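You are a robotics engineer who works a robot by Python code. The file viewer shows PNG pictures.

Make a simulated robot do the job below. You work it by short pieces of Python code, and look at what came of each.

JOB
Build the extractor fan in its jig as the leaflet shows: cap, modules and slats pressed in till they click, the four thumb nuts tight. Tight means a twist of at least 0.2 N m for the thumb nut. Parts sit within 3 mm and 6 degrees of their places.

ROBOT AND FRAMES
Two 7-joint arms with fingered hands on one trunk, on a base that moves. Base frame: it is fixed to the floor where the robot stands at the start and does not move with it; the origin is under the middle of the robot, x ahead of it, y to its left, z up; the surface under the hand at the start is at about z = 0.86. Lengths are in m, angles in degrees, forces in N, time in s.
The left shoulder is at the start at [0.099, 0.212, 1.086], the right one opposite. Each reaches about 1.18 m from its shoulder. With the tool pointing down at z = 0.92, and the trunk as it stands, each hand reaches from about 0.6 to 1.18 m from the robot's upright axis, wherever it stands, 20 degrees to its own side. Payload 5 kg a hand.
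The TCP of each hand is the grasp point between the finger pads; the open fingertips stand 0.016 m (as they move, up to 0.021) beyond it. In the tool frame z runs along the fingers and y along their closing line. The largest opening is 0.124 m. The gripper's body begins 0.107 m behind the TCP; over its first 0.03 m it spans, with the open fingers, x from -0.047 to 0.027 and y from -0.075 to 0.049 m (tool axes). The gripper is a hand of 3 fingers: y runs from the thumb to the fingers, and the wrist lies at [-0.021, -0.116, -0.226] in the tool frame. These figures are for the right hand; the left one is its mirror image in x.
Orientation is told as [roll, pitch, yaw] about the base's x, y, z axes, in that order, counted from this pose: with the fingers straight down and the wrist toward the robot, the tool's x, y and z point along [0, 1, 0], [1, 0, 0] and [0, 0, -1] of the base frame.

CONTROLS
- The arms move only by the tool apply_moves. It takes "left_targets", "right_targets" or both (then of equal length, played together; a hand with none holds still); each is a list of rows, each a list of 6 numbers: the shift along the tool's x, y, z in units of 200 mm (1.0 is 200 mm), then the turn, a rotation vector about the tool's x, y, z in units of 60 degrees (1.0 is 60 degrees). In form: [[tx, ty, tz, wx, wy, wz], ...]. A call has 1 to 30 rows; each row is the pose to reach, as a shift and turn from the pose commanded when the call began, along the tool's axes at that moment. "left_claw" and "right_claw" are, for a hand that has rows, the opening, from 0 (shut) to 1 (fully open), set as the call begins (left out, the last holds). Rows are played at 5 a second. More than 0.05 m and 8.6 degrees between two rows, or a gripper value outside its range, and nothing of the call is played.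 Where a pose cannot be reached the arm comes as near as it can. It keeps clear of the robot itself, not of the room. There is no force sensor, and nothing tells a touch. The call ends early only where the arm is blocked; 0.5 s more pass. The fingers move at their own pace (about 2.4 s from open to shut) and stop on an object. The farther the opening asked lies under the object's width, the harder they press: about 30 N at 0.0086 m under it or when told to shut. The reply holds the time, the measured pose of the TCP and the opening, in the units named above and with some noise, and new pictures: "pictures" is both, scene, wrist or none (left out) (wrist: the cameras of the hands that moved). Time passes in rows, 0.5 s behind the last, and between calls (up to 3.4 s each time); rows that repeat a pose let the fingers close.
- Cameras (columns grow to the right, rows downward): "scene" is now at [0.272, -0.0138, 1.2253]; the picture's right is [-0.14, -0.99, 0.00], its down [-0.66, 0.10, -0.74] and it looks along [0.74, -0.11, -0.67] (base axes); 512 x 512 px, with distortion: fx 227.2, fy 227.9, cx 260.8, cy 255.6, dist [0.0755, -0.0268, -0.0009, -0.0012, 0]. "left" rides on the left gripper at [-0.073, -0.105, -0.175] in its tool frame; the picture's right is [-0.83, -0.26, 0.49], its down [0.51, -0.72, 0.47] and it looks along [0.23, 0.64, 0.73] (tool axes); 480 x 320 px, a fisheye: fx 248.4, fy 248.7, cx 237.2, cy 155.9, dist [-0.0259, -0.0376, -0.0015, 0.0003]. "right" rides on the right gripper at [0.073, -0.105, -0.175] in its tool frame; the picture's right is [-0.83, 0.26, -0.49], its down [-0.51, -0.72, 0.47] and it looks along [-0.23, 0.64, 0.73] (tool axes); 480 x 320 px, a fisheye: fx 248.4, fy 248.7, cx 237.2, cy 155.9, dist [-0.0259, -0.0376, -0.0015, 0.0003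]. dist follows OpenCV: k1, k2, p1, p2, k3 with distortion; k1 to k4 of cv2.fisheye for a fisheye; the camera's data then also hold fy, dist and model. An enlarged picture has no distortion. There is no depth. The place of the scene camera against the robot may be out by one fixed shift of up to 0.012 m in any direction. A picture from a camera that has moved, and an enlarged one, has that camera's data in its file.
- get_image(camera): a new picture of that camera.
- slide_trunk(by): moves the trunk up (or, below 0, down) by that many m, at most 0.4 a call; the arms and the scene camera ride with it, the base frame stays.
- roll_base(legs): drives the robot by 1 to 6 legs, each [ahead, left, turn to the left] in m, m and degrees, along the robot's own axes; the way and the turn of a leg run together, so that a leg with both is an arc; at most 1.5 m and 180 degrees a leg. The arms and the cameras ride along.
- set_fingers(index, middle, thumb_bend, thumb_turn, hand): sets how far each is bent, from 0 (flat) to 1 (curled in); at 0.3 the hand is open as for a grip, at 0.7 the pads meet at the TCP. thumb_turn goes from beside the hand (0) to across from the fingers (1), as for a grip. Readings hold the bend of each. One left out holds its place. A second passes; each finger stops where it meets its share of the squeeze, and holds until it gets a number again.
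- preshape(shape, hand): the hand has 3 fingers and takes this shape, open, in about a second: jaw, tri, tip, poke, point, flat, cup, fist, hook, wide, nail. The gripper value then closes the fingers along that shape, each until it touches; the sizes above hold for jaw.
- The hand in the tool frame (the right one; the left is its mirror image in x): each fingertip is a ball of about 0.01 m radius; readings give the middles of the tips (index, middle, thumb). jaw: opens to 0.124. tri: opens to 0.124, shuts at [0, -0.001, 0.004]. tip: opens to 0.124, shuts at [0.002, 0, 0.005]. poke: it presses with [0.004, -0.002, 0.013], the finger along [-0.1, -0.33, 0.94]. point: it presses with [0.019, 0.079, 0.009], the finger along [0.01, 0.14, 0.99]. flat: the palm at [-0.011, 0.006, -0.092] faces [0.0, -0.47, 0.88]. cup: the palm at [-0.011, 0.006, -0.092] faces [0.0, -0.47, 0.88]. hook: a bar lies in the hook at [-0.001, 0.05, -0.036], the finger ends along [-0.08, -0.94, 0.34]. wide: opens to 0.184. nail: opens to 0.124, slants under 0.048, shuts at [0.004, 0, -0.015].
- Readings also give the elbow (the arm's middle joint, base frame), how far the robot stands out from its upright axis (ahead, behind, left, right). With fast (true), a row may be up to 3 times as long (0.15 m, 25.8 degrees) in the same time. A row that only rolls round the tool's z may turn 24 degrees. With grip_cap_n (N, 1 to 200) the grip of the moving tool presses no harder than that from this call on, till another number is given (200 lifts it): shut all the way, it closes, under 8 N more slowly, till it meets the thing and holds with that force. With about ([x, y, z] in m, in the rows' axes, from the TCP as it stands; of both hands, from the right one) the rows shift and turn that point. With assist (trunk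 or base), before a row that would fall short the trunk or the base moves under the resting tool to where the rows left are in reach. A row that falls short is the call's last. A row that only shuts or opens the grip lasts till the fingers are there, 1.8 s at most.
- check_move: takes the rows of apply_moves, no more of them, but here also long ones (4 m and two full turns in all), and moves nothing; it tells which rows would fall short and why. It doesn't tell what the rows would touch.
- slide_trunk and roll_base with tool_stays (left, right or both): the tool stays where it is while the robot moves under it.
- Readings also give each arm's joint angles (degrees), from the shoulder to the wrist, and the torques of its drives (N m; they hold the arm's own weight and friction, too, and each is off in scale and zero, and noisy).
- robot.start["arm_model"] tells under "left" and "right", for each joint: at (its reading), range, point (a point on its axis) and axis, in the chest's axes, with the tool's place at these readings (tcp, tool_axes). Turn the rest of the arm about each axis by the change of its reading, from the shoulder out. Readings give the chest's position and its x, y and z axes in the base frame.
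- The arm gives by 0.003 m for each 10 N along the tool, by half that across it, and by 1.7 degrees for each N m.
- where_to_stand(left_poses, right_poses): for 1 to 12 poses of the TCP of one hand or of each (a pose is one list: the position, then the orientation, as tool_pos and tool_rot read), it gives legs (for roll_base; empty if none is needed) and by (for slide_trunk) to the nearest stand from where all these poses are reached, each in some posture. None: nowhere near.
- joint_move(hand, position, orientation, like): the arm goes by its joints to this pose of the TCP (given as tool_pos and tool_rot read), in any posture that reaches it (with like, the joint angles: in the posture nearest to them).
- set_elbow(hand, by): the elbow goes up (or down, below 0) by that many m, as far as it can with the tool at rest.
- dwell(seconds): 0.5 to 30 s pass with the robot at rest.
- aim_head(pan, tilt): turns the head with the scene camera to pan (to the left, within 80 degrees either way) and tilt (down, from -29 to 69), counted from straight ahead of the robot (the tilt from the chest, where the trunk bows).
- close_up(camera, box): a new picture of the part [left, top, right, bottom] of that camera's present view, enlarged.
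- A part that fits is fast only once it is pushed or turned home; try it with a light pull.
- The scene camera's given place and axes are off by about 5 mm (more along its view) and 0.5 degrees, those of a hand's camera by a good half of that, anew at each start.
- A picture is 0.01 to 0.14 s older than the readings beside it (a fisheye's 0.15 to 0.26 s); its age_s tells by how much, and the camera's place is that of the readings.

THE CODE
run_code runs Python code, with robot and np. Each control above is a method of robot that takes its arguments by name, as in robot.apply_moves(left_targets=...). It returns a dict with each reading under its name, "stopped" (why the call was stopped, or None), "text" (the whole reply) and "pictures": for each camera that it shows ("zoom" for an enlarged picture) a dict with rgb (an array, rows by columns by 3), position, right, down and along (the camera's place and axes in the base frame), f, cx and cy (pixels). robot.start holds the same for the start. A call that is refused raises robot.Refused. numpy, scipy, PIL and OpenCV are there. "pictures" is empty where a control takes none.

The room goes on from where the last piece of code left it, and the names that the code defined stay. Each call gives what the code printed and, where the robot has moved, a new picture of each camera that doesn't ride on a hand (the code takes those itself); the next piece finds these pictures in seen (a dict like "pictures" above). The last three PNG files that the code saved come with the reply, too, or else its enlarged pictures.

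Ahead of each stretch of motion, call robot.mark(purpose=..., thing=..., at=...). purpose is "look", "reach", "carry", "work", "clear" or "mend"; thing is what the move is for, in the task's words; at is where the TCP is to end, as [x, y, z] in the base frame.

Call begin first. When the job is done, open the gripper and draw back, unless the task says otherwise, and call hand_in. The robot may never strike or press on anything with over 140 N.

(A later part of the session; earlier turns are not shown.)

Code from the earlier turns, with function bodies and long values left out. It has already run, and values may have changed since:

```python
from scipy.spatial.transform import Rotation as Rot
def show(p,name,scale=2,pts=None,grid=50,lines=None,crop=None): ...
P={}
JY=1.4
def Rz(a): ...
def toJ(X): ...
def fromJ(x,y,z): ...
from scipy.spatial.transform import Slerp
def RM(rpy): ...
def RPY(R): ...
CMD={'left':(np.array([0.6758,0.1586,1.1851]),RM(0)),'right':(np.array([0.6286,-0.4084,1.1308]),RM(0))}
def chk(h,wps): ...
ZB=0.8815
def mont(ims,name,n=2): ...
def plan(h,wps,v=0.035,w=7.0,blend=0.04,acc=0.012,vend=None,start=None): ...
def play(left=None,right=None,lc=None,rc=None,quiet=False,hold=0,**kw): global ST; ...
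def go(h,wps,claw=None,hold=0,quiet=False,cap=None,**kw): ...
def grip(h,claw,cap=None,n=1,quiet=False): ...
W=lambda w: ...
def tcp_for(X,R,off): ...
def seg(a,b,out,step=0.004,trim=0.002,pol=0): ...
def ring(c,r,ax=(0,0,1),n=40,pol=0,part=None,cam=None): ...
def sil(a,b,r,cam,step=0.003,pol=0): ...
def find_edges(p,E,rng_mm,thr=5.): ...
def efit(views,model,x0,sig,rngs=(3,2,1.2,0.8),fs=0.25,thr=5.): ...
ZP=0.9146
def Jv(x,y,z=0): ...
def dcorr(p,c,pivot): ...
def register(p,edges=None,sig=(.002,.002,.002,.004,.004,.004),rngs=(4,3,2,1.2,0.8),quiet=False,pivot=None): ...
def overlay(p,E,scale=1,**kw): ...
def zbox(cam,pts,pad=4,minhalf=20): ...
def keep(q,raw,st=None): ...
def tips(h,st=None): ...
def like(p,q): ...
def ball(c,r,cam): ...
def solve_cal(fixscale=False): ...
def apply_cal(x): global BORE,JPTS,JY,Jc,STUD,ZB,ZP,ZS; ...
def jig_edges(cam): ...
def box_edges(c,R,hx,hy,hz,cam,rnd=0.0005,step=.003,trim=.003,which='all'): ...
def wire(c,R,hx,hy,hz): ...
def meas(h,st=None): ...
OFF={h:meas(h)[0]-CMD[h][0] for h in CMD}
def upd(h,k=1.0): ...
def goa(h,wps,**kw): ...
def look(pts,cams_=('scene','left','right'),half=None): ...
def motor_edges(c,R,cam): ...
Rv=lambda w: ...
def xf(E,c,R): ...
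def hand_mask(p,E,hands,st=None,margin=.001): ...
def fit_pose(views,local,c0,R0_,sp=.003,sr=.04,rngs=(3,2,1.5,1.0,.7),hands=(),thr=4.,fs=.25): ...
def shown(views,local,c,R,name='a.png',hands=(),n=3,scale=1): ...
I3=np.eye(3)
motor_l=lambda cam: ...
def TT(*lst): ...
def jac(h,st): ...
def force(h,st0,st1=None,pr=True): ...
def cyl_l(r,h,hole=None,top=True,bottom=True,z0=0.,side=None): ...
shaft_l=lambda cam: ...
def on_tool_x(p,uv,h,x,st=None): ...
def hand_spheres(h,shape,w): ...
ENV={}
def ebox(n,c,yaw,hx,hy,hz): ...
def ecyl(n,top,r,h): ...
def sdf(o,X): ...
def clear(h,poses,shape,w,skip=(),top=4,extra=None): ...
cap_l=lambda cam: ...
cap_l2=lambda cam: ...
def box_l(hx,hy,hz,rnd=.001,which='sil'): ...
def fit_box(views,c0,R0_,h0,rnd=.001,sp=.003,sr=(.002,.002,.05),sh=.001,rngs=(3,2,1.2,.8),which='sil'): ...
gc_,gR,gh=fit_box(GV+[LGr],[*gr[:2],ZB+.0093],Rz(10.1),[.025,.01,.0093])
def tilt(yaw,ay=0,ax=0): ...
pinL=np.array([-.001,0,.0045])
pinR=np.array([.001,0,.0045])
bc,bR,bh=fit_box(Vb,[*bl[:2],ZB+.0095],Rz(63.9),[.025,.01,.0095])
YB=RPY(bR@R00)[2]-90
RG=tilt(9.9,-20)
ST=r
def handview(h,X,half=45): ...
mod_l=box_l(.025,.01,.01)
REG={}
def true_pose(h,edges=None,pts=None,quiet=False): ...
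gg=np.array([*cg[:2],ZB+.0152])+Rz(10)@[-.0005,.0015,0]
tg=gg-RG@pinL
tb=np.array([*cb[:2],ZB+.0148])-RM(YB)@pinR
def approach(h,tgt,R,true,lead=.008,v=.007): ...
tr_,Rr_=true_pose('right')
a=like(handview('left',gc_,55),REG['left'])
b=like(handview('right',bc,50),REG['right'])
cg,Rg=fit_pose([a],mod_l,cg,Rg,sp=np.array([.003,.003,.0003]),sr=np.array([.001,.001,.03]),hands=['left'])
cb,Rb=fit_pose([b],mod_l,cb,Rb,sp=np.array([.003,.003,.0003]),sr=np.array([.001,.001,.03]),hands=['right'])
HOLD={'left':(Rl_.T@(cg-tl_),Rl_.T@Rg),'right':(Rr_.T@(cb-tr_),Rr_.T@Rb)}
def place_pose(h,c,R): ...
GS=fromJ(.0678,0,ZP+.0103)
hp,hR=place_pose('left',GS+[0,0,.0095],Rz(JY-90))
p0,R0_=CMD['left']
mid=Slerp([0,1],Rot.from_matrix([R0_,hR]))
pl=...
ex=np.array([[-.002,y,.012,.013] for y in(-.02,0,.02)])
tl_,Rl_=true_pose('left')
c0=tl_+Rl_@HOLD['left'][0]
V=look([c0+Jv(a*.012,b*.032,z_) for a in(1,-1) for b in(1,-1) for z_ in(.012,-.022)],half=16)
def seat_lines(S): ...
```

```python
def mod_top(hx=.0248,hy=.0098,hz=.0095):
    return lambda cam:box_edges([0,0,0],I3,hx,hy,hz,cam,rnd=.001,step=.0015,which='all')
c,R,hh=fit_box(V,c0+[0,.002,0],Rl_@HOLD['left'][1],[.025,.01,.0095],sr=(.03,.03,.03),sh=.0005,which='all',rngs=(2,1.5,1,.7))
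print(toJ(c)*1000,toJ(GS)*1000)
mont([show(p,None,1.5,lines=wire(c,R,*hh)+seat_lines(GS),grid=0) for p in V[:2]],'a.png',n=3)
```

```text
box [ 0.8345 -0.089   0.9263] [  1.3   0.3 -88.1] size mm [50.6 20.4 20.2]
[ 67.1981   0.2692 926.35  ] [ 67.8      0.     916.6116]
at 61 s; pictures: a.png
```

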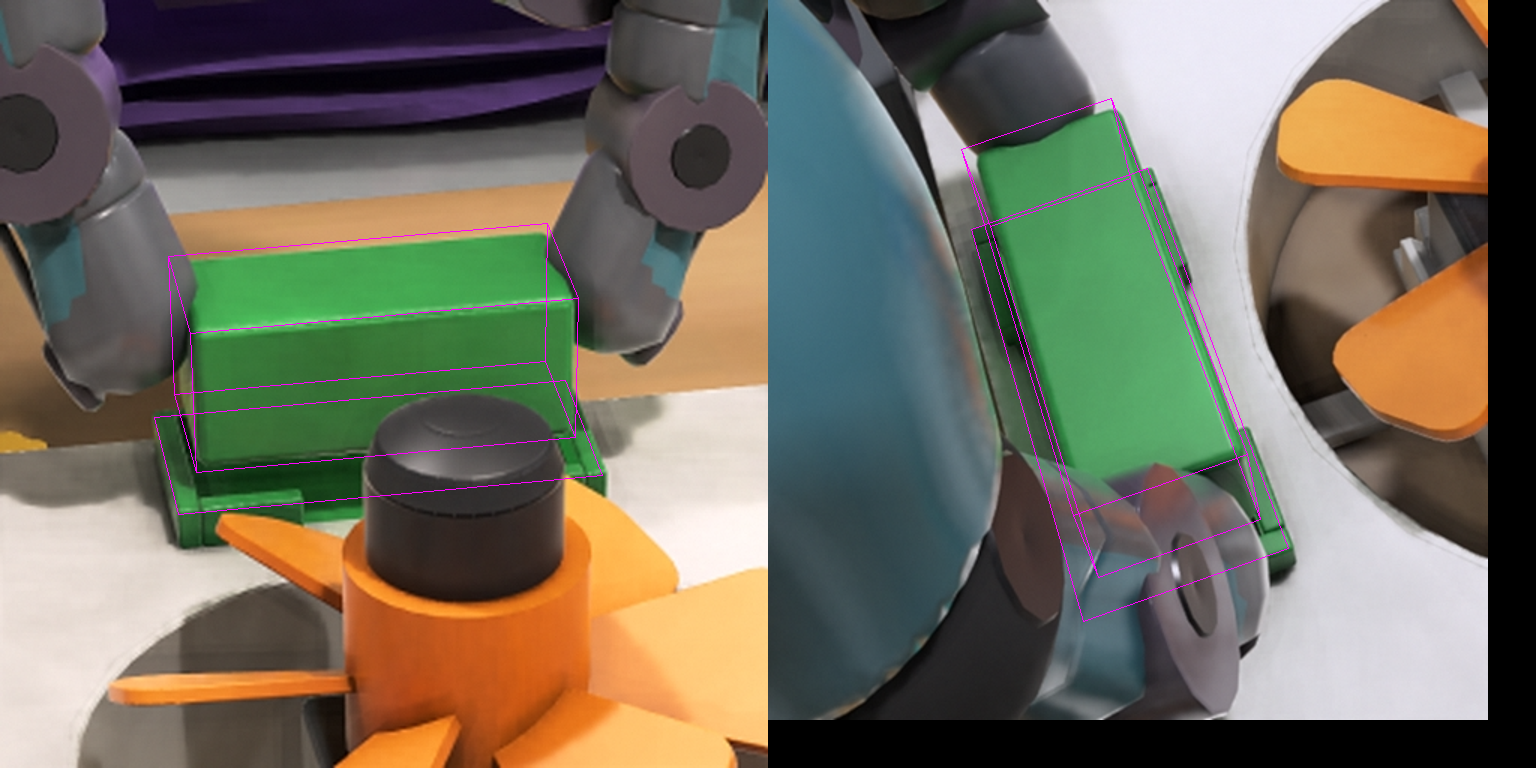

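```python
def moved(h,c,R,c2,R2):
    """command pose that takes a held thing from (c,R) to (c2,R2)"""
    p0,R0_=CMD[h]; dR=R2@R.T; return np.array(c2)+dR@(p0-c),dR@R0_
st0=ST; c=c+Jv(0,.0001); RS=Rz(JY-90)
a1=moved('left',c,R,GS+[0,0,.0075],RS); a2=moved('left',c,R,GS+[0,0,-.0005],RS)
go('left',[a1,a2],v=.002,blend=.0005,hold=1)
force('left',st0)
MP=lambda S:[S+Jv(a*.012,b*.032,z_) for a in(1,-1) for b in(1,-1) for z_ in(.018,-.015)]
V=look(MP(GS),half=16)
c,R,hh=fit_box(V,GS+[0,0,.001],RS,[.0252,.0102,.01],sr=(.03,.03,.03),sh=.0001,which='all',rngs=(3,2,1.5,1,.7)); print(toJ(c)*1000)
mont([show(p,None,1,lines=wire(c,R,*hh)+seat_lines(GS),grid=0) for p in V],'a.png',n=3)
```

```text
left pos [ 0.8404 -0.0911  0.9305] rot [-21.2, -0.2, -89.7] err mm [-0.7 -0.4  5.5] deg [-0.  -0.3  0.1] w 0.0442 tips [[-0.0008, 0.0311, 0.005], [0.0133, -0.0029, -0.0708], [-0.0016, -0.034, 0.0039]]
   q [115.9, 7.4, -56.6, 49.6, 102.2, -96.1, -39.2] tq [43.42, 1.44, 5.44, 8.24, 0.34, 0.45, 0.34]
t 62.6 stopped None chest [0.0818, 0.0004, 1.1002]
force on hand [-0.9  1.1  8.3] resid [ 0.19  0.38 -0.4   0.07  0.09  0.02 -0.09]
reg scene [-1.1  0.8  0.9] [-0.04 -0.19  0.03] [(214, 270, 0.08)] [0.26 0.05 0.18]
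reg left [-0.1  0.6 -2.2] [-0.12 -0.33 -0.  ] [(187, 270, 0.16)] [0.08 0.08 0.23]
reg right [-1.1 -0.8 -1.3] [ 0.23 -0.2   0.11] [(167, 270, 0.14)] [0.13 0.06 0.15]
box [ 0.8352 -0.0899  0.9207] [  4.7   0.  -89.3] size mm [50.4 21.  20.1]
[ 67.8845  -0.6436 920.7147]
at 63 s; pictures: scene, a.png
```

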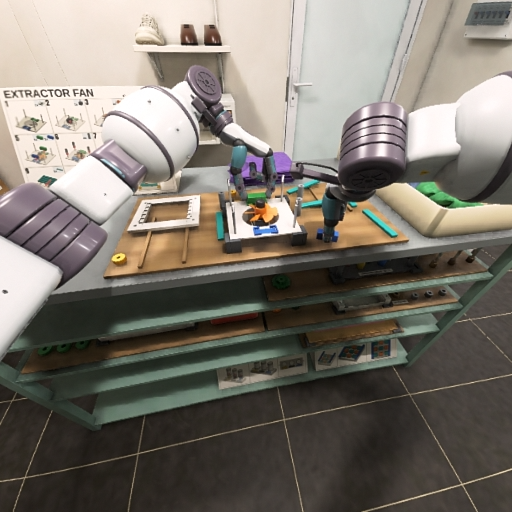

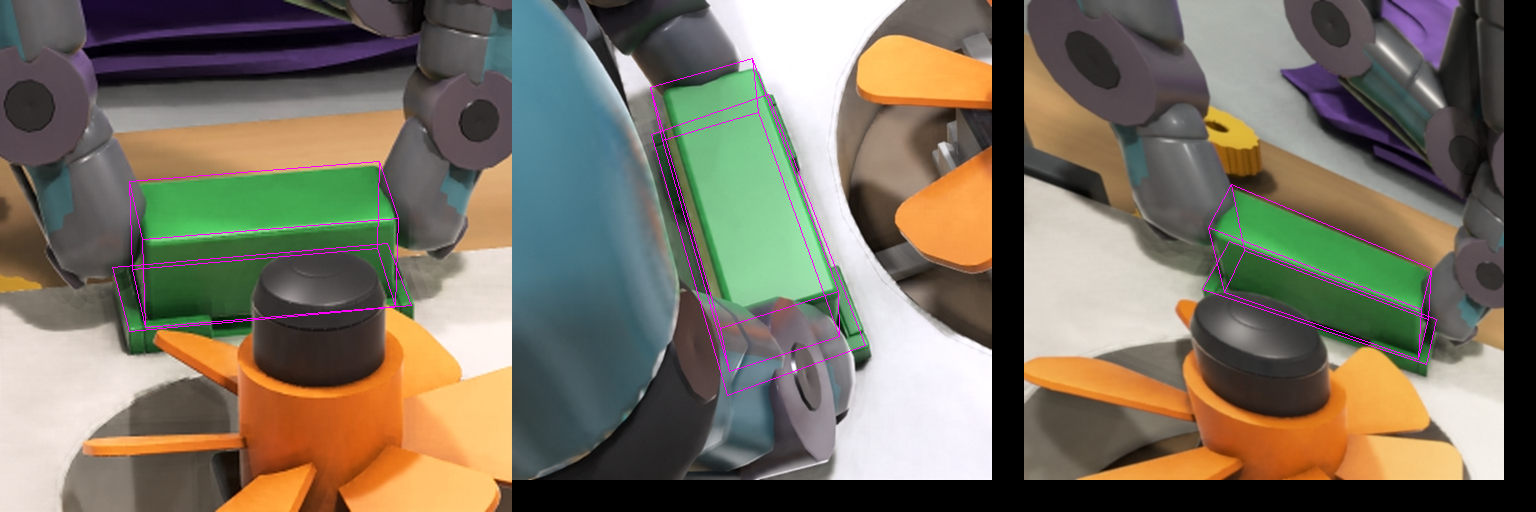

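```python
a=like(zbox('left',[GS+Jv(0,.02,-.005),GS+Jv(0,-.03,.005)],pad=10),V[1]); b=like(zbox('scene',[GS+Jv(0,.018,-.005)],minhalf=9),V[0]); d=like(zbox('right',[GS+Jv(0,-.018,-.005)],minhalf=14),V[2]); e=like(zbox('scene',[GS+Jv(0,-.02,-.005)],minhalf=9),V[0])
show(a,'a.png',2); mont([show(p,None,1) for p in(b,e,d)],'b.png',n=3)
```

```text
at 63 s; pictures: a.png, b.png
```

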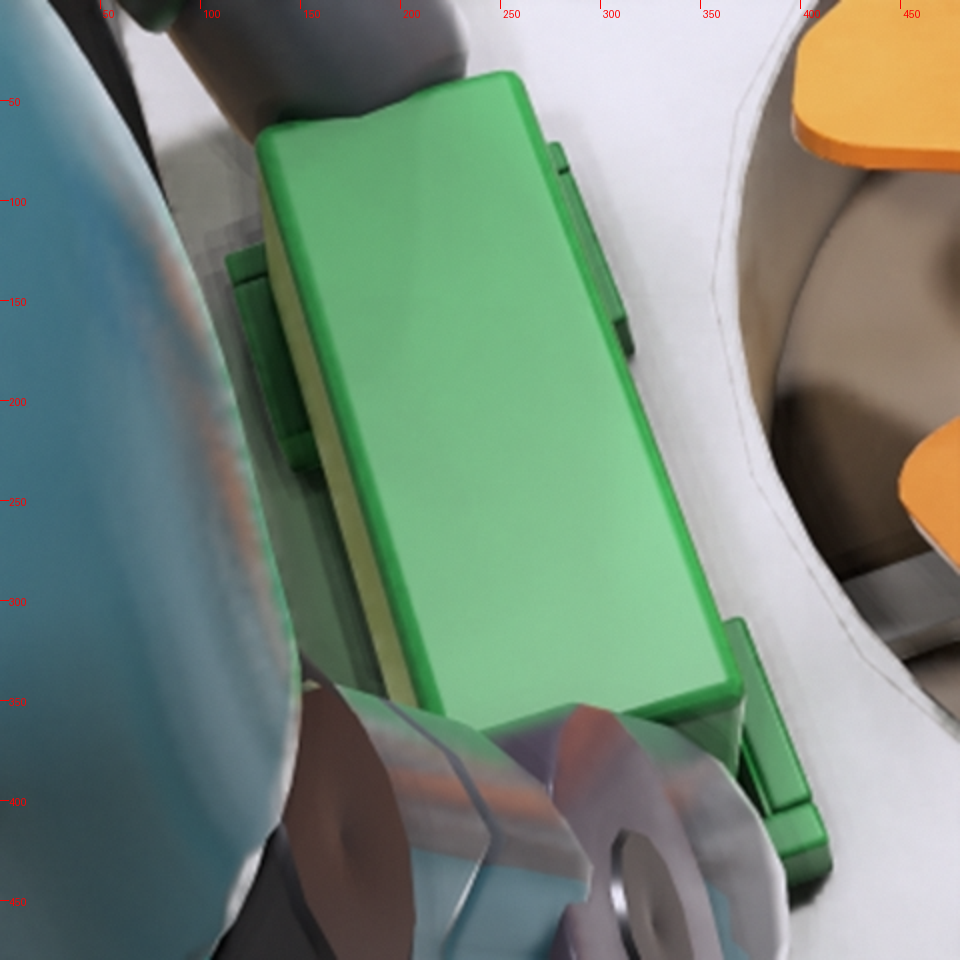

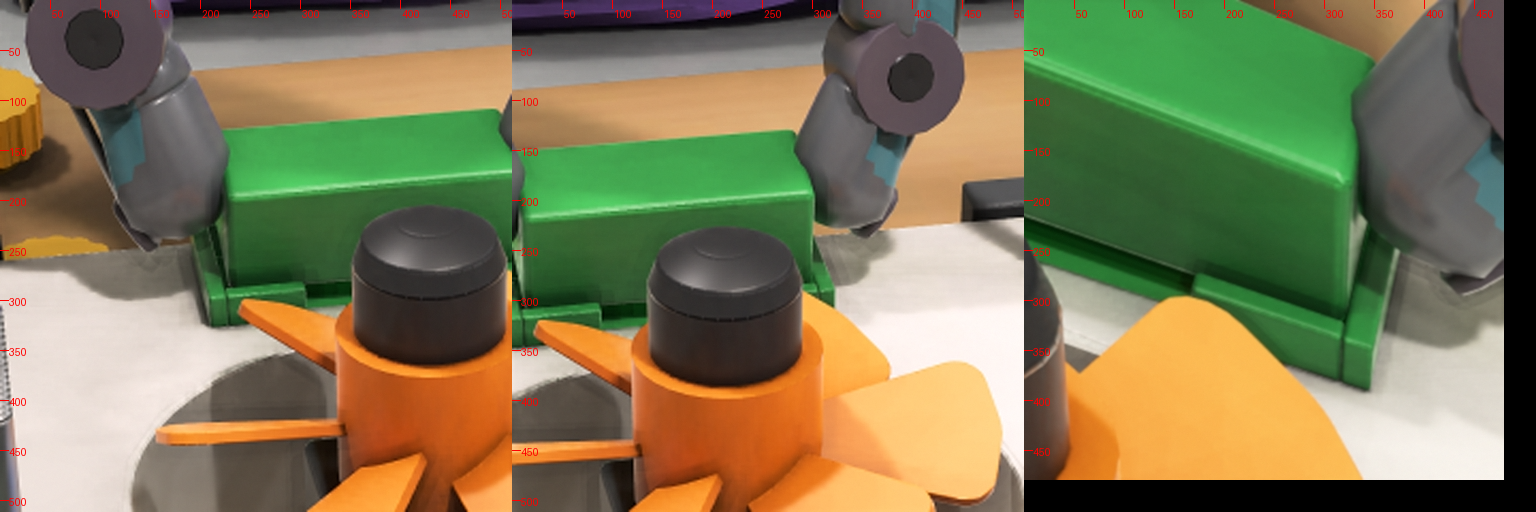

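```python
VV=V+[a,b,d]
for r0 in(6,10):
    c1,R1,hh=fit_box(VV,GS+[0,0,.004],RS@Rv([np.radians(r0),0,0]),[.025,.01,.0095],rnd=.0013,sr=(.1,.1,.03),sh=.0005,which='all',rngs=(1.5,1,.7,.5)); print(toJ(c1)*1000,toJ(c1-R1[:,2]*hh[2])*1000)
mont([show(p,None,1,lines=wire(c1,R1,*hh),grid=0) for p in (a,b,d)],'a.png',n=3)
```

```text
box [ 0.8351 -0.0891  0.9211] [  7.9   0.1 -89.4] size mm [50.  20.4 20.3]
[ 67.7551   0.0943 921.1426] [ 69.1508   0.0883 911.0994]
box [ 0.8347 -0.0892  0.9213] [  8.    0.9 -88.3] size mm [50.  20.6 20.2]
[ 67.4074  -0.005  921.3426] [ 68.8192   0.1554 911.3459]
at 63 s; pictures: a.png
```

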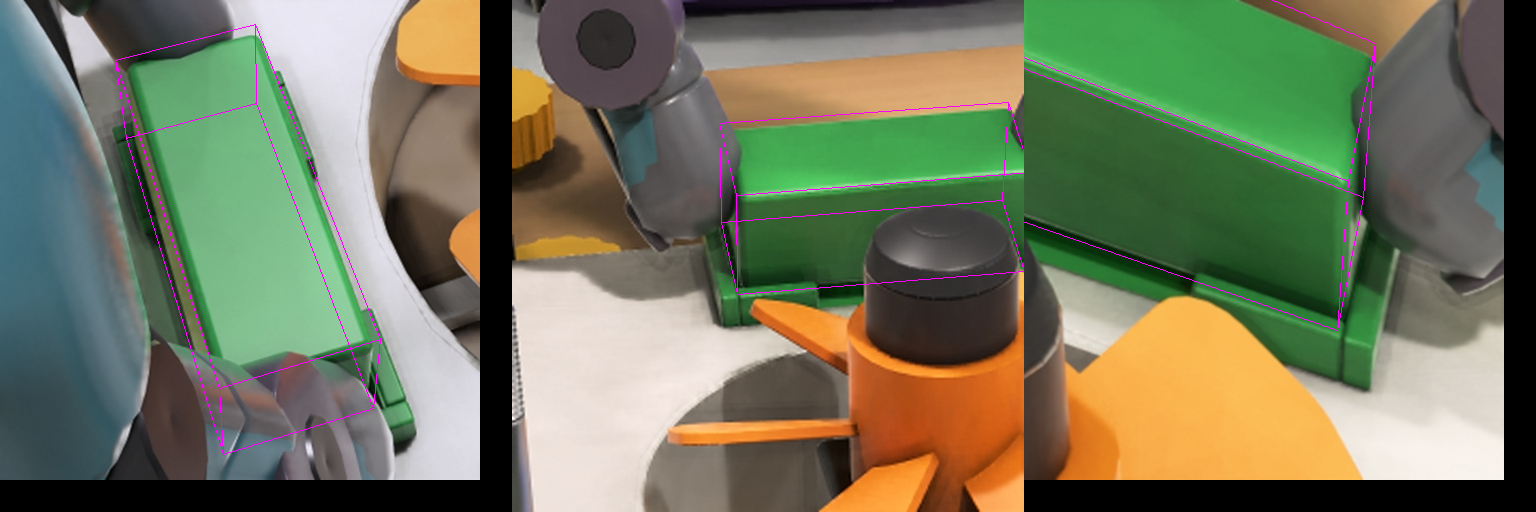

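```python
robot.mark(purpose='mend',thing='green module',at=list(meas('left')[0]))
p0,R0_=CMD['left']; cc=c1-[0,0,.0055]   # where the command would put it, unloaded
Rn=RS@Rv([np.radians(2),0,0]); R1u=RS@Rv([np.radians(8),0,0])
a1=moved('left',cc,R1u,GS+Jv(-.0004,0,.0075),Rn)
go('left',[(p0+[0,0,.005],R0_),a1],v=.004,blend=.001,hold=2)
force('left',st0)
def mod_fit(S,c0,R0_,cams_=('scene','left','right')):
    V=look(MP(S),cams_,half=16)
    c,R,hh=fit_box(V,c0,R0_,[.025,.0101,.01],rnd=.0013,sr=(.08,.04,.03),sh=.0001,which='all',rngs=(2.5,1.5,1,.7,.5)); print('mid',toJ(c)*1000,'foot',toJ(c-R[:,2]*hh[2])*1000)
    mont([show(p,None,1,lines=wire(c,R,*hh)+seat_lines(S),grid=0) for p in V],'a.png',n=3); return c,R,V
c,R,V=mod_fit(GS,GS+[0,0,.0075],Rn)
```

```text
left pos [ 0.8415 -0.0912  0.9346] rot [-27.3, -0.4, -89.7] err mm [-0.5 -0.5  2.1] deg [-0.1 -0.2  0.1] w 0.0439 tips [[-0.0008, 0.0311, 0.005], [0.0133, -0.0029, -0.0708], [-0.0006, -0.0342, 0.0043]]
   q [117.7, 4.6, -57.2, 41.5, 105.7, -100.0, -39.8] tq [50.45, 1.19, 7.0, 9.99, 1.55, 0.05, 0.67]
t 63.8 stopped None chest [0.0819, 0.0001, 1.0978]
force on hand [1.1 0.  0.6] resid [ 1.81  0.32 -1.72  0.31  0.06  0.03 -0.02]
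reg scene [-0.8  0.8  1. ] [-0.02  0.06 -0.01] [(216, 270, 0.08)] [0.26 0.05 0.18]
reg left [-1.2 -0.  -1.4] [0.06 0.2  0.05] [(199, 270, 0.16)] [0.1  0.09 0.24]
reg right [ 2.1 -1.  -1.2] [ 0.34 -0.06 -0.01] [(171, 270, 0.15)] [0.13 0.06 0.15]
box [ 0.8354 -0.0893  0.9243] [ -0.3   0.3 -89.2] size mm [50.  20.2 20.3]
mid [ 68.1073  -0.1296 924.2811] foot [ 68.0474  -0.0773 914.1444]
at 64 s; pictures: scene, a.png
```

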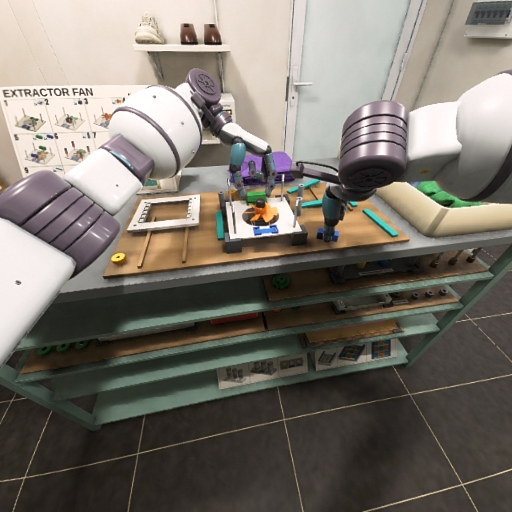

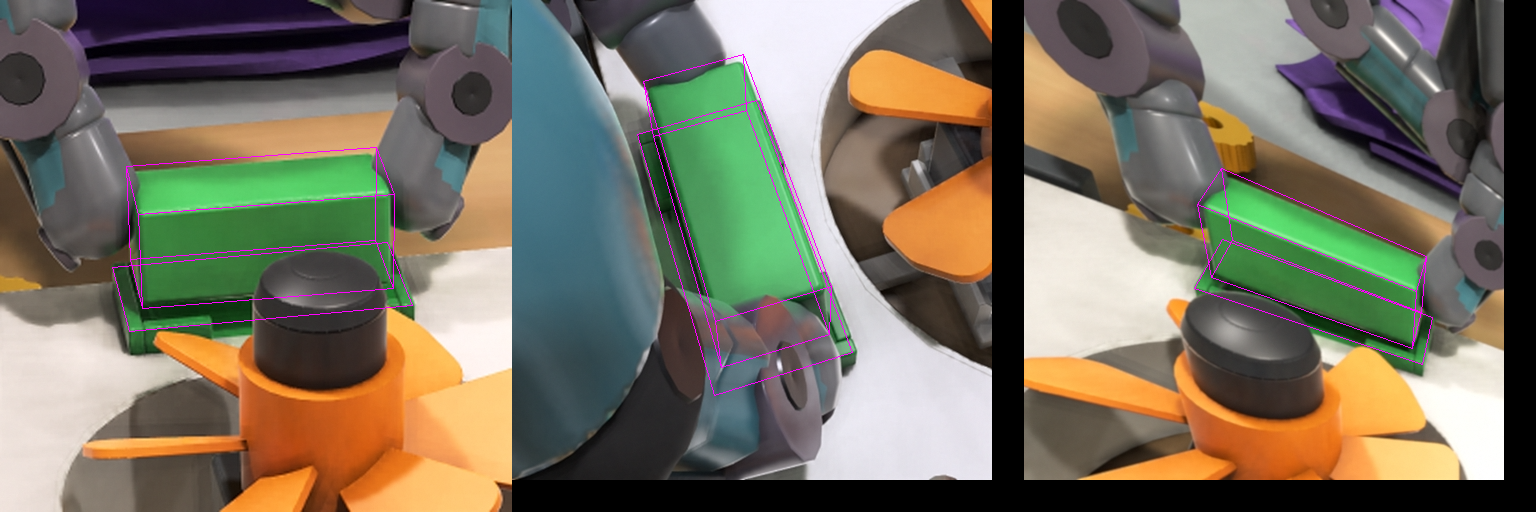

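```python
robot.mark(purpose='work',thing='green module',at=list(meas('left')[0]-[0,0,.008]))
st0=ST
go('left',[moved('left',c,R,GS+Jv(-.0003,0,.0045),RS)],v=.0015,hold=1)
force('left',st0)
c,R,V=mod_fit(GS,GS+[0,0,.005],RS)
```

```text
left pos [ 0.8414 -0.0896  0.9307] rot [-27.2, -0.6, -89.3] err mm [0.1 0.9 1.3] deg [-0.   0.   0.1] w 0.0439 tips [[-0.0008, 0.0311, 0.005], [0.0133, -0.0029, -0.0708], [-0.0006, -0.0342, 0.0043]]
   q [117.1, 5.2, -57.0, 42.9, 105.5, -99.2, -39.2] tq [48.9, 0.69, 6.3, 8.9, 1.36, -0.17, 0.52]
t 64.7 stopped None chest [0.0819, -0.0001, 1.0978]
force on hand [ 0.9 -0.2  2.1] resid [ 0.15 -0.47  0.13 -0.87  0.06 -0.04 -0.11]
reg scene [-0.7  0.7  1.1] [-0.03  0.06 -0.01] [(214, 270, 0.08)] [0.26 0.05 0.18]
reg left [-1.   0.9 -2.6] [-0.15 -0.1  -0.49] [(197, 270, 0.12)] [0.1  0.09 0.23]
reg right [ 1.9 -0.7 -1.1] [ 0.37 -0.04  0.01] [(161, 270, 0.16)] [0.14 0.06 0.16]
box [ 0.8349 -0.0891  0.9214] [ -2.2   0.3 -88.8] size mm [50.4 20.7 20.6]
mid [ 67.5883   0.1331 921.3958] foot [ 67.1849   0.1962 911.0955]
at 65 s; pictures: scene, a.png
```

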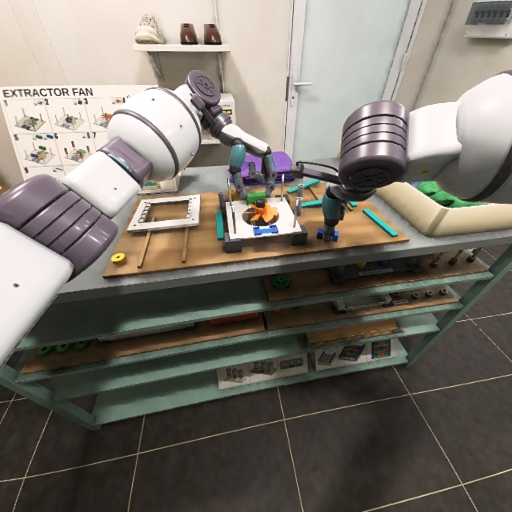

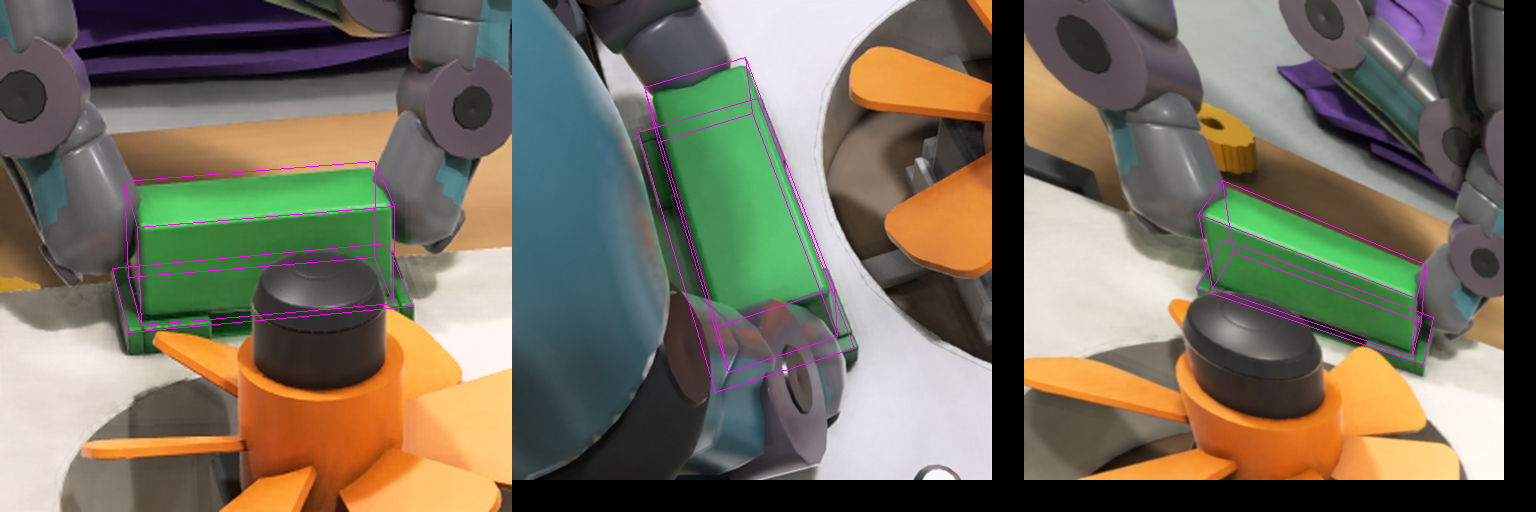

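```python
p0,R0_=CMD['left']
play(left=[(p0+Jv(.0004,-.0001,0),R0_),(p0+Jv(.0008,-.0002,0),R0_),(p0+Jv(.0009,-.0002,-.0005),R0_),(p0+Jv(.0009,-.0002,-.0015),R0_),(p0+Jv(.0008,-.0002,-.003),R0_)],hold=1)
force('left',st0)
c,R,V=mod_fit(GS,GS+[0,0,.003],RS)
```

```text
left pos [ 0.8411 -0.0912  0.9279] rot [-27.1, -0.6, -89.2] err mm [-1.  -0.5  1.5] deg [-0.  -0.1  0.2] w 0.0435 tips [[-0.0008, 0.0311, 0.005], [0.0133, -0.0029, -0.0708], [-0.0006, -0.0342, 0.0043]]
   q [117.0, 5.0, -57.0, 42.5, 105.3, -99.1, -39.5] tq [49.62, -0.25, 7.03, 10.33, 1.7, 0.38, 0.66]
t 66.0 stopped None chest [0.082, -0.0, 1.0978]
force on hand [0.1 1.9 0.7] resid [-0.28  0.    0.22  0.    0.01 -0.   -0.02]
reg scene [-0.7  0.7  1.1] [-0.02  0.03 -0.02] [(210, 270, 0.08)] [0.26 0.05 0.18]
reg left [-0.7 -0.2 -1.8] [-0.05  0.08  0.02] [(196, 270, 0.14)] [0.1  0.09 0.23]
reg right [ 1.7 -0.7 -0.9] [ 0.36 -0.1  -0.01] [(165, 270, 0.14)] [0.13 0.06 0.14]
box [ 0.8355 -0.0894  0.9183] [ -0.8   0.9 -87.7] size mm [50.1 20.2 20.3]
mid [ 68.1585  -0.147  918.2648] foot [ 68.0135   0.0035 908.1375]
at 66 s; pictures: scene, a.png
```

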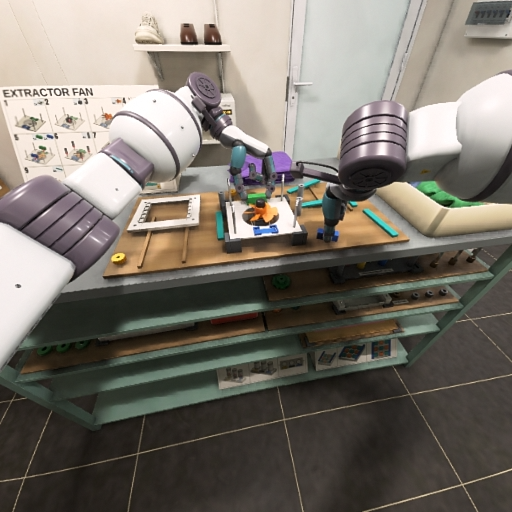

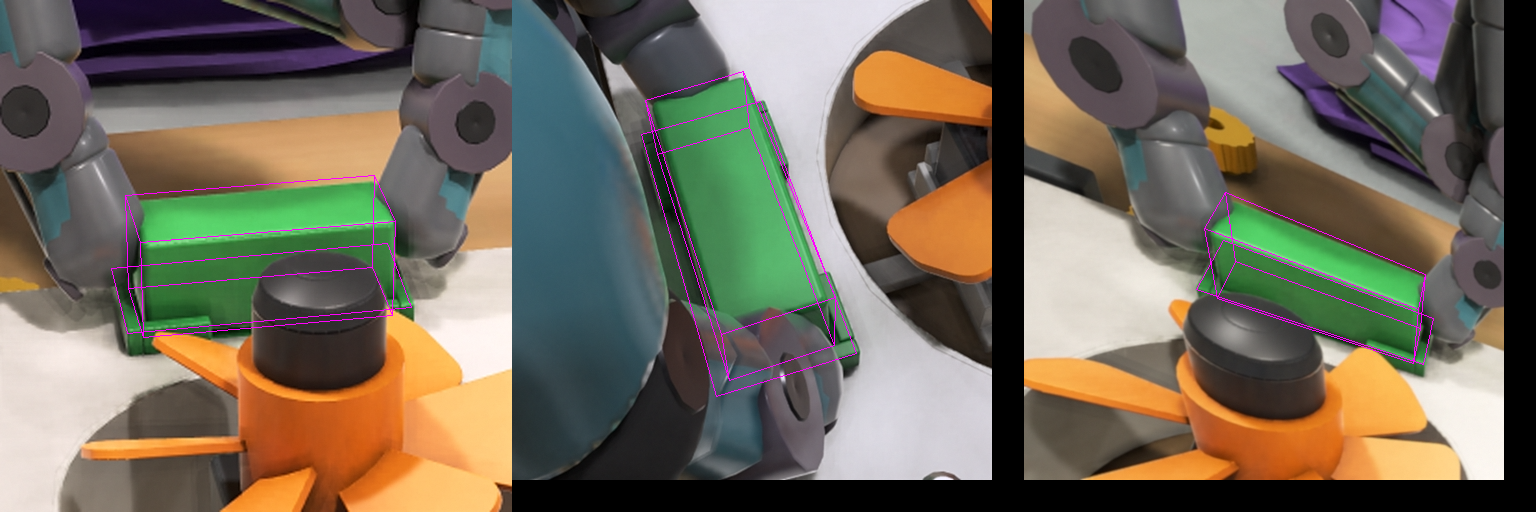

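```python
p0,R0_=CMD['left']
go('left',[(p0+[0,0,-.012],R0_)],v=.003,hold=1,cap=28,claw=W(.036))
force('left',st0)
c,R,V=mod_fit(GS,GS,RS)
```

```text
left pos [ 0.8425 -0.0909  0.9248] rot [-26.9, -0.7, -89.3] err mm [ 0.4 -0.2 10.4] deg [-0.1 -0.3  0.1] w 0.0427 tips [[-0.0021, 0.0312, 0.005], [0.0133, -0.0029, -0.0708], [-0.0004, -0.0332, 0.0033]]
   q [116.7, 5.0, -56.9, 42.3, 105.0, -99.0, -40.0] tq [36.53, 0.24, 1.38, 7.69, -0.89, -0.07, 0.04]
t 67.3 stopped None chest [0.0812, -0.0009, 1.0985]
force on hand [ 1.7  1.2 17.6] resid [-0.54 -0.4   0.82  0.13 -0.   -0.05 -0.16]
reg scene [-0.9  0.8  0.8] [-0.04 -0.22  0.01] [(209, 270, 0.09)] [0.27 0.05 0.18]
reg left [-0.1  0.7 -2.7] [-0.01 -0.14  0.04] [(197, 270, 0.12)] [0.09 0.08 0.22]
reg right [ 0.2 -0.6 -2.2] [ 0.23 -0.25  0.07] [(168, 270, 0.14)] [0.14 0.06 0.15]
box [ 0.835  -0.0891  0.9171] [  0.3   0.1 -88.9] size mm [50.  20.8 19.9]
mid [ 67.6552   0.0903 917.0916] foot [ 67.6992   0.1073 907.1237]
at 67 s; pictures: scene, a.png
```

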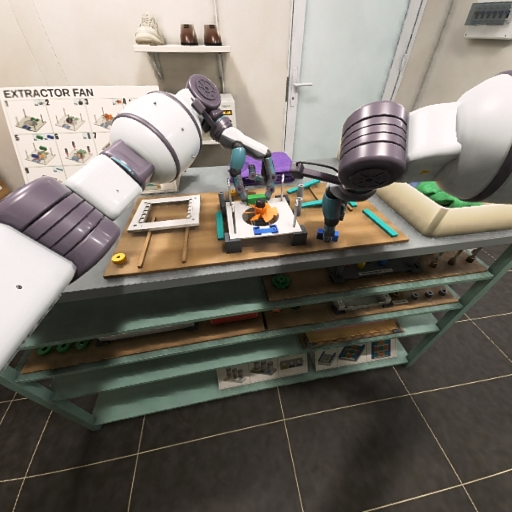

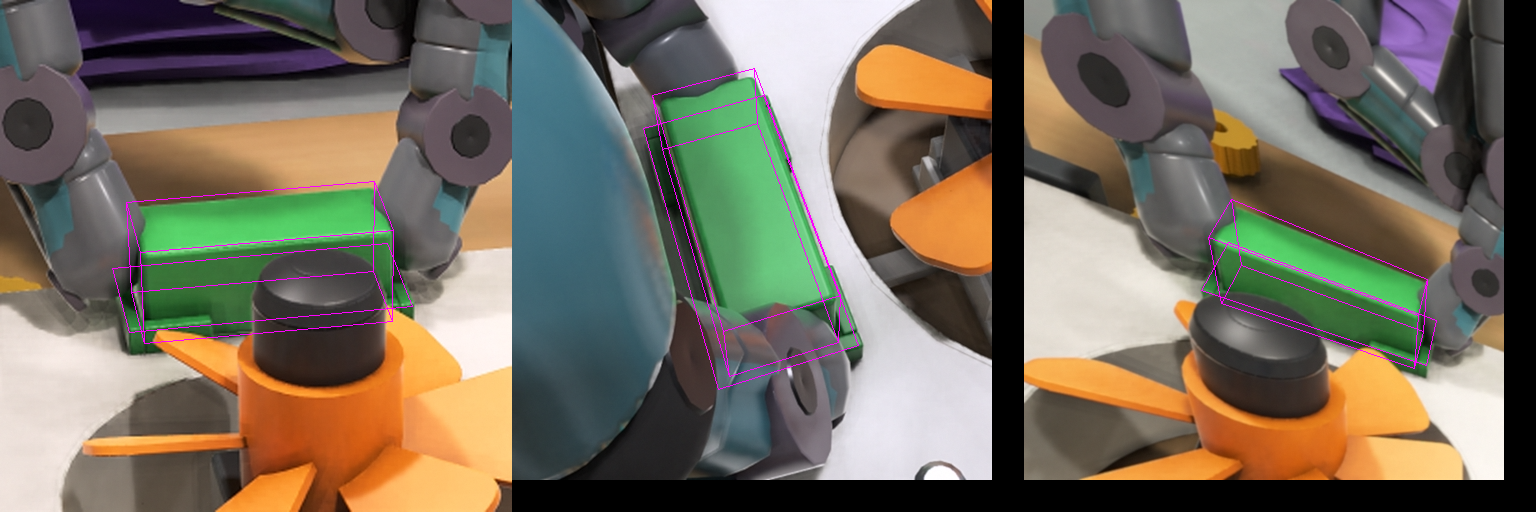

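```python
p0,R0_=CMD['left']
go('left',[(p0+[0,0,.0145],R0_)],v=.004,hold=1,cap=15)
force('left',st0)
c,R,V=mod_fit(GS,GS+[0,0,.001],RS)
```

```text
left pos [ 0.8417 -0.0913  0.9287] rot [-27.1, -0.5, -89.2] err mm [-0.4 -0.6 -0.2] deg [ 0.1 -0.1  0.2] w 0.0435 tips [[-0.0016, 0.0299, 0.0056], [0.0133, -0.0029, -0.0708], [0.0004, -0.0344, 0.0024]]
   q [116.8, 5.1, -56.5, 43.0, 104.9, -99.2, -39.1] tq [52.99, 0.13, 9.26, 10.75, 2.45, 0.48, 0.71]
t 68.5 stopped None chest [0.082, -0.0012, 1.0997]
force on hand [-0.8  1.6 -4.4] resid [-0.89  0.14  0.53 -0.22  0.08 -0.   -0.1 ]
reg scene [-0.7  0.8  0.2] [-0.02  0.51  0.1 ] [(209, 270, 0.09)] [0.26 0.05 0.18]
reg left [-1.7 -0.1 -3.3] [0.14 0.51 0.11] [(197, 270, 0.16)] [0.1  0.09 0.24]
reg right [ 0.2  0.  -1.8] [0.27 0.27 0.09] [(165, 270, 0.13)] [0.13 0.05 0.15]
box [ 0.8351 -0.0889  0.9174] [  1.7   0.3 -88.9] size mm [50.  20.6 20.1]
mid [ 67.7706   0.3374 917.3903] foot [ 68.0655   0.3876 907.3481]
at 69 s; pictures: scene, a.png
```

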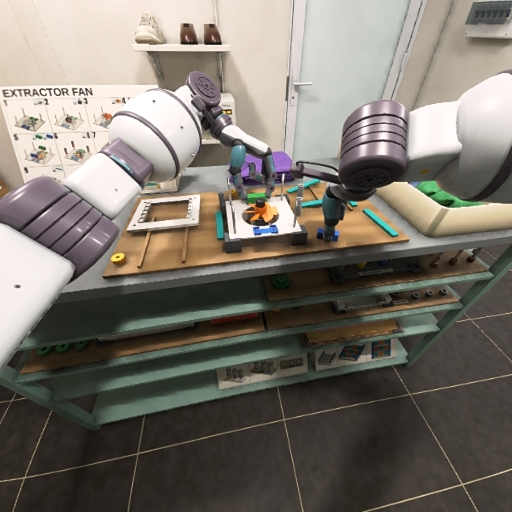

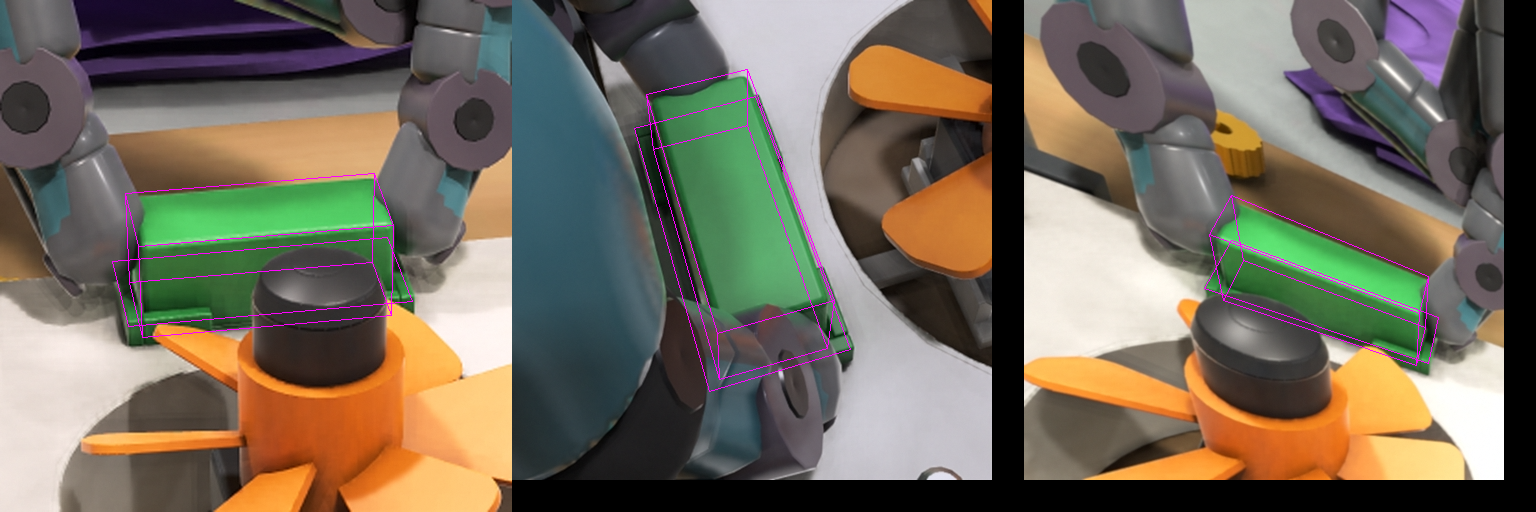

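```python
p0,R0_=CMD['left']
robot.mark(purpose='clear',thing='green module',at=list(meas('left')[0]))
play(left=[(p0+[0,0,-.002],R0_),(p0+[0,0,-.003],R0_)],quiet=True)
grip('left',W(.059),quiet=True)
ebox('green',GS,JY,.01,.025,.01); ENV.pop('blue')
BS=fromJ(-.068,0,ZP+.0108); GS=fromJ(.068,0,ZP+.0108)
HOLD['right']=(np.array([.0008,-.0003,.0075]),HOLD['right'][1])
hp,hR=place_pose('right',BS+[0,0,.0085],Rz(JY+90)); print(hp,RPY(hR)); p0,R0_=CMD['right']
Rp=plan('right',[(p0+[0,0,.02],R0_,.012),([p0[0],p0[1],1.015],R0_),(np.r_[hp[:2],1.025],hR),(hp,hR,.015)],blend=.04)
p0,R0_=CMD['left']; YS=-90
ts=P['spL']+[0,0,-.008]-RM(YS)@pinL
Lp=plan('left',[(p0+[.004,0,.03],R0_,.01),(p0+[.02,0,.085],tilt(-89,-15)),([ts[0],ts[1],1.015],YS),(ts+[0,0,.028],YS,.02)],blend=.03)
ex=np.array([[x_,0,.009,.013] for x_ in(-.02,0,.02)])
print(len(Lp),len(Rp),clear('left',Lp[:9],'tip',.058,skip=['green']),'|',clear('left',Lp[9:],'tip',.058),'|',clear('right',Rp,'tip',.02,extra=ex))
robot.mark(purpose='carry',thing='blue module',at=list(hp-[0,0,.0085]))
play(left=Lp,right=Rp,hold=2)
tr_,Rr_=true_pose('right'); c0=tr_+Rr_@HOLD['right'][0]
c,R,V=mod_fit(BS,c0,Rr_@HOLD['right'][1])
```

```text
[ 0.6996 -0.093   0.9331] [ 0.1949 -0.1928 -1.1611]
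12 16 studBR 12.1 (row 0, [-0.005  0.052 -0.03 ]); plate 12.6 (row 0, [-0.    -0.042  0.011]); studBL 17.3 (row 0, [-0.    -0.048 -0.024]); blkx11 21.9 (row 0, [-0.    -0.042  0.009]) | blkx11 26.0 (row 2, [-0.002  0.042  0.011]); spL 26.3 (row 2, [-0.    -0.04   0.004]); plate 33.4 (row 2, [-0.002  0.042  0.011]); green 36.2 (row 2, [-0.002  0.04   0.005]) | blades -4.7 (row 15, [0.002 0.023 0.009]); plate 4.7 (row 15, [-0.02   0.     0.009]); board 6.2 (row 0, [-0.02   0.     0.009]); cap 10.2 (row 15, [ 0.005  0.037 -0.03 ])
left pos [0.879  0.0031 0.9452] rot [-0.1, -0.3, -89.9] err mm [-0.1 -0.8 -1.1] deg [-0.3  0.1  0.1] w 0.059 tips [[0.0004, 0.0386, 0.0053], [0.0129, -0.0043, -0.0572], [0.0, -0.0402, 0.004]]
   q [115.3, 20.6, -57.3, 66.0, 96.3, -86.5, -47.1] tq [48.25, 3.0, 11.64, 7.51, 1.27, 0.4, 0.69]
right pos [ 0.6996 -0.094   0.9336] rot [0.4, -0.1, -0.9] err mm [ 0.  -1.   0.5] deg [0.2 0.1 0.3] w 0.0153 tips [[0.0031, 0.0167, 0.0054], [-0.0115, -0.0034, -0.0721], [0.0009, -0.0169, 0.0025]]
   q [142.9, 46.4, -100.0, 123.7, -115.9, 78.2, -97.7] tq [32.01, -3.51, 15.65, -3.66, -0.89, -0.18, 0.29]
t 74.5 stopped None chest [0.0827, 0.0004, 1.1003]
reg right [-1.4 -0.6 -0.6] [-0.05  0.09  0.07] [(120, 270, 0.1)] [0.32 0.06 0.42]
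  true-read mm [-1.3 -0.7 -0.5]
reg scene [-1.4  0.6  0.9] [-0.08  0.01  0.11] [(199, 270, 0.09)] [0.27 0.05 0.18]
reg left [-1.9  1.5 -0.1] [0.27 0.15 0.26] [(183, 270, 0.11)] [0.06 0.15 0.21]
reg right [-1.4 -0.6 -0.6] [-0.03  0.09  0.07] [(120, 270, 0.12)] [0.32 0.06 0.42]
box [ 0.6976 -0.0912  0.9253] [ 0.2 -0.4 90.9] size mm [50.2 20.5 20.4]
mid [-69.7603   1.0466 925.2817] foot [-69.8032   1.1192 915.0688]
at 74 s; pictures: scene, a.png
```

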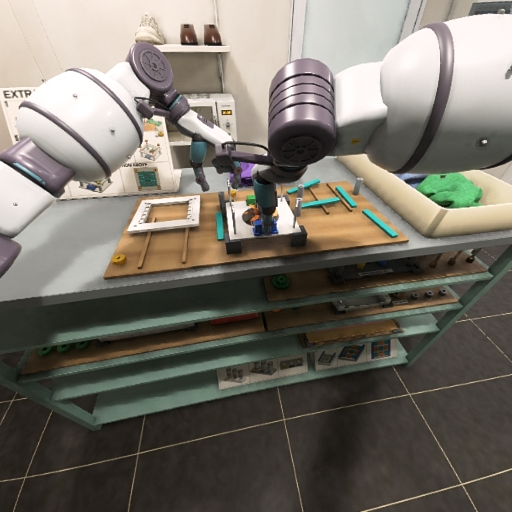

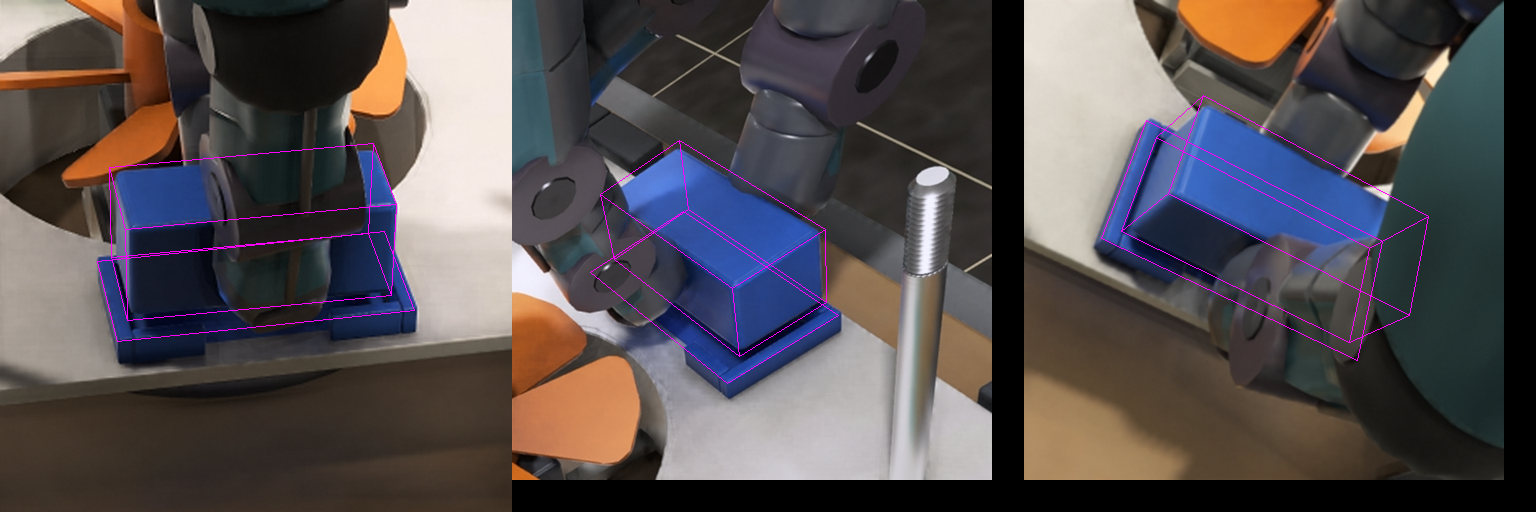

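```python
def mod_fit(S,c0,R0_,cams_=('scene','left','right'),V=None):
    V=V or look(MP(S),cams_,half=16)
    c,R,hh=fit_box(V,c0,R0_,[.0249,.0099,.0094],rnd=.0013,sr=(.08,.04,.03),sh=.00005,which='all',rngs=(2.5,1.5,1,.7,.5)); print('mid',toJ(c)*1000,'foot',toJ(c-R[:,2]*hh[2])*1000)
    mont([show(p,None,1,lines=wire(c,R,*hh)+seat_lines(S),grid=0) for p in V],'a.png',n=3); return c,R,V
c,R,V=mod_fit(BS,c+[0,0,.0006],R,V=V)
BS=fromJ(-.0679,0,ZP+.0097); RS=Rz(JY+90); st0=ST
go('right',[moved('right',c,R,BS+[0,0,.0062],RS)],v=.002,hold=2)
force('right',st0)
c,R,V=mod_fit(BS,BS+[0,0,.0062],RS)
```

```text
box [ 0.6975 -0.0908  0.9264] [-0.4 -0.6 91.4] size mm [49.8 19.9 18.8]
mid [-69.7909   1.4216 926.4312] foot [-69.7184   1.5203 917.0184]
right pos [ 0.7005 -0.0946  0.9288] rot [-0.6, -0.1, -1.4] err mm [-1.1 -0.2 -0.1] deg [-0.2 -0.3 -0.1] w 0.0153 tips [[0.0031, 0.0167, 0.0054], [-0.0115, -0.0034, -0.0721], [0.0009, -0.0169, 0.0025]]
   q [142.7, 45.8, -100.4, 123.3, -116.3, 79.0, -97.5] tq [31.07, -4.11, 15.76, -3.71, -1.13, 0.09, 0.3]
t 75.5 stopped None chest [0.0826, 0.0005, 1.1003]
force on hand [-0.7  0.6  0.3] resid [-0.9  -1.01  0.32  0.4  -0.08  0.12  0.03]
reg scene [-1.4  0.6  0.8] [-0.09  0.02  0.11] [(199, 270, 0.08)] [0.27 0.05 0.18]
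reg left [-1.4  1.4 -0.1] [0.18 0.15 0.29] [(182, 270, 0.09)] [0.06 0.15 0.2 ]
reg right [-1.5 -1.  -1.2] [-0.01  0.01  0.1 ] [(116, 270, 0.12)] [0.33 0.07 0.43]
box [ 0.7    -0.0921  0.9212] [-1.1  1.5 90.1] size mm [49.8 19.9 18.8]
mid [-67.3139   0.0537 921.2005] foot [-67.1409  -0.2041 911.7884]
at 76 s; pictures: scene, a.png
```

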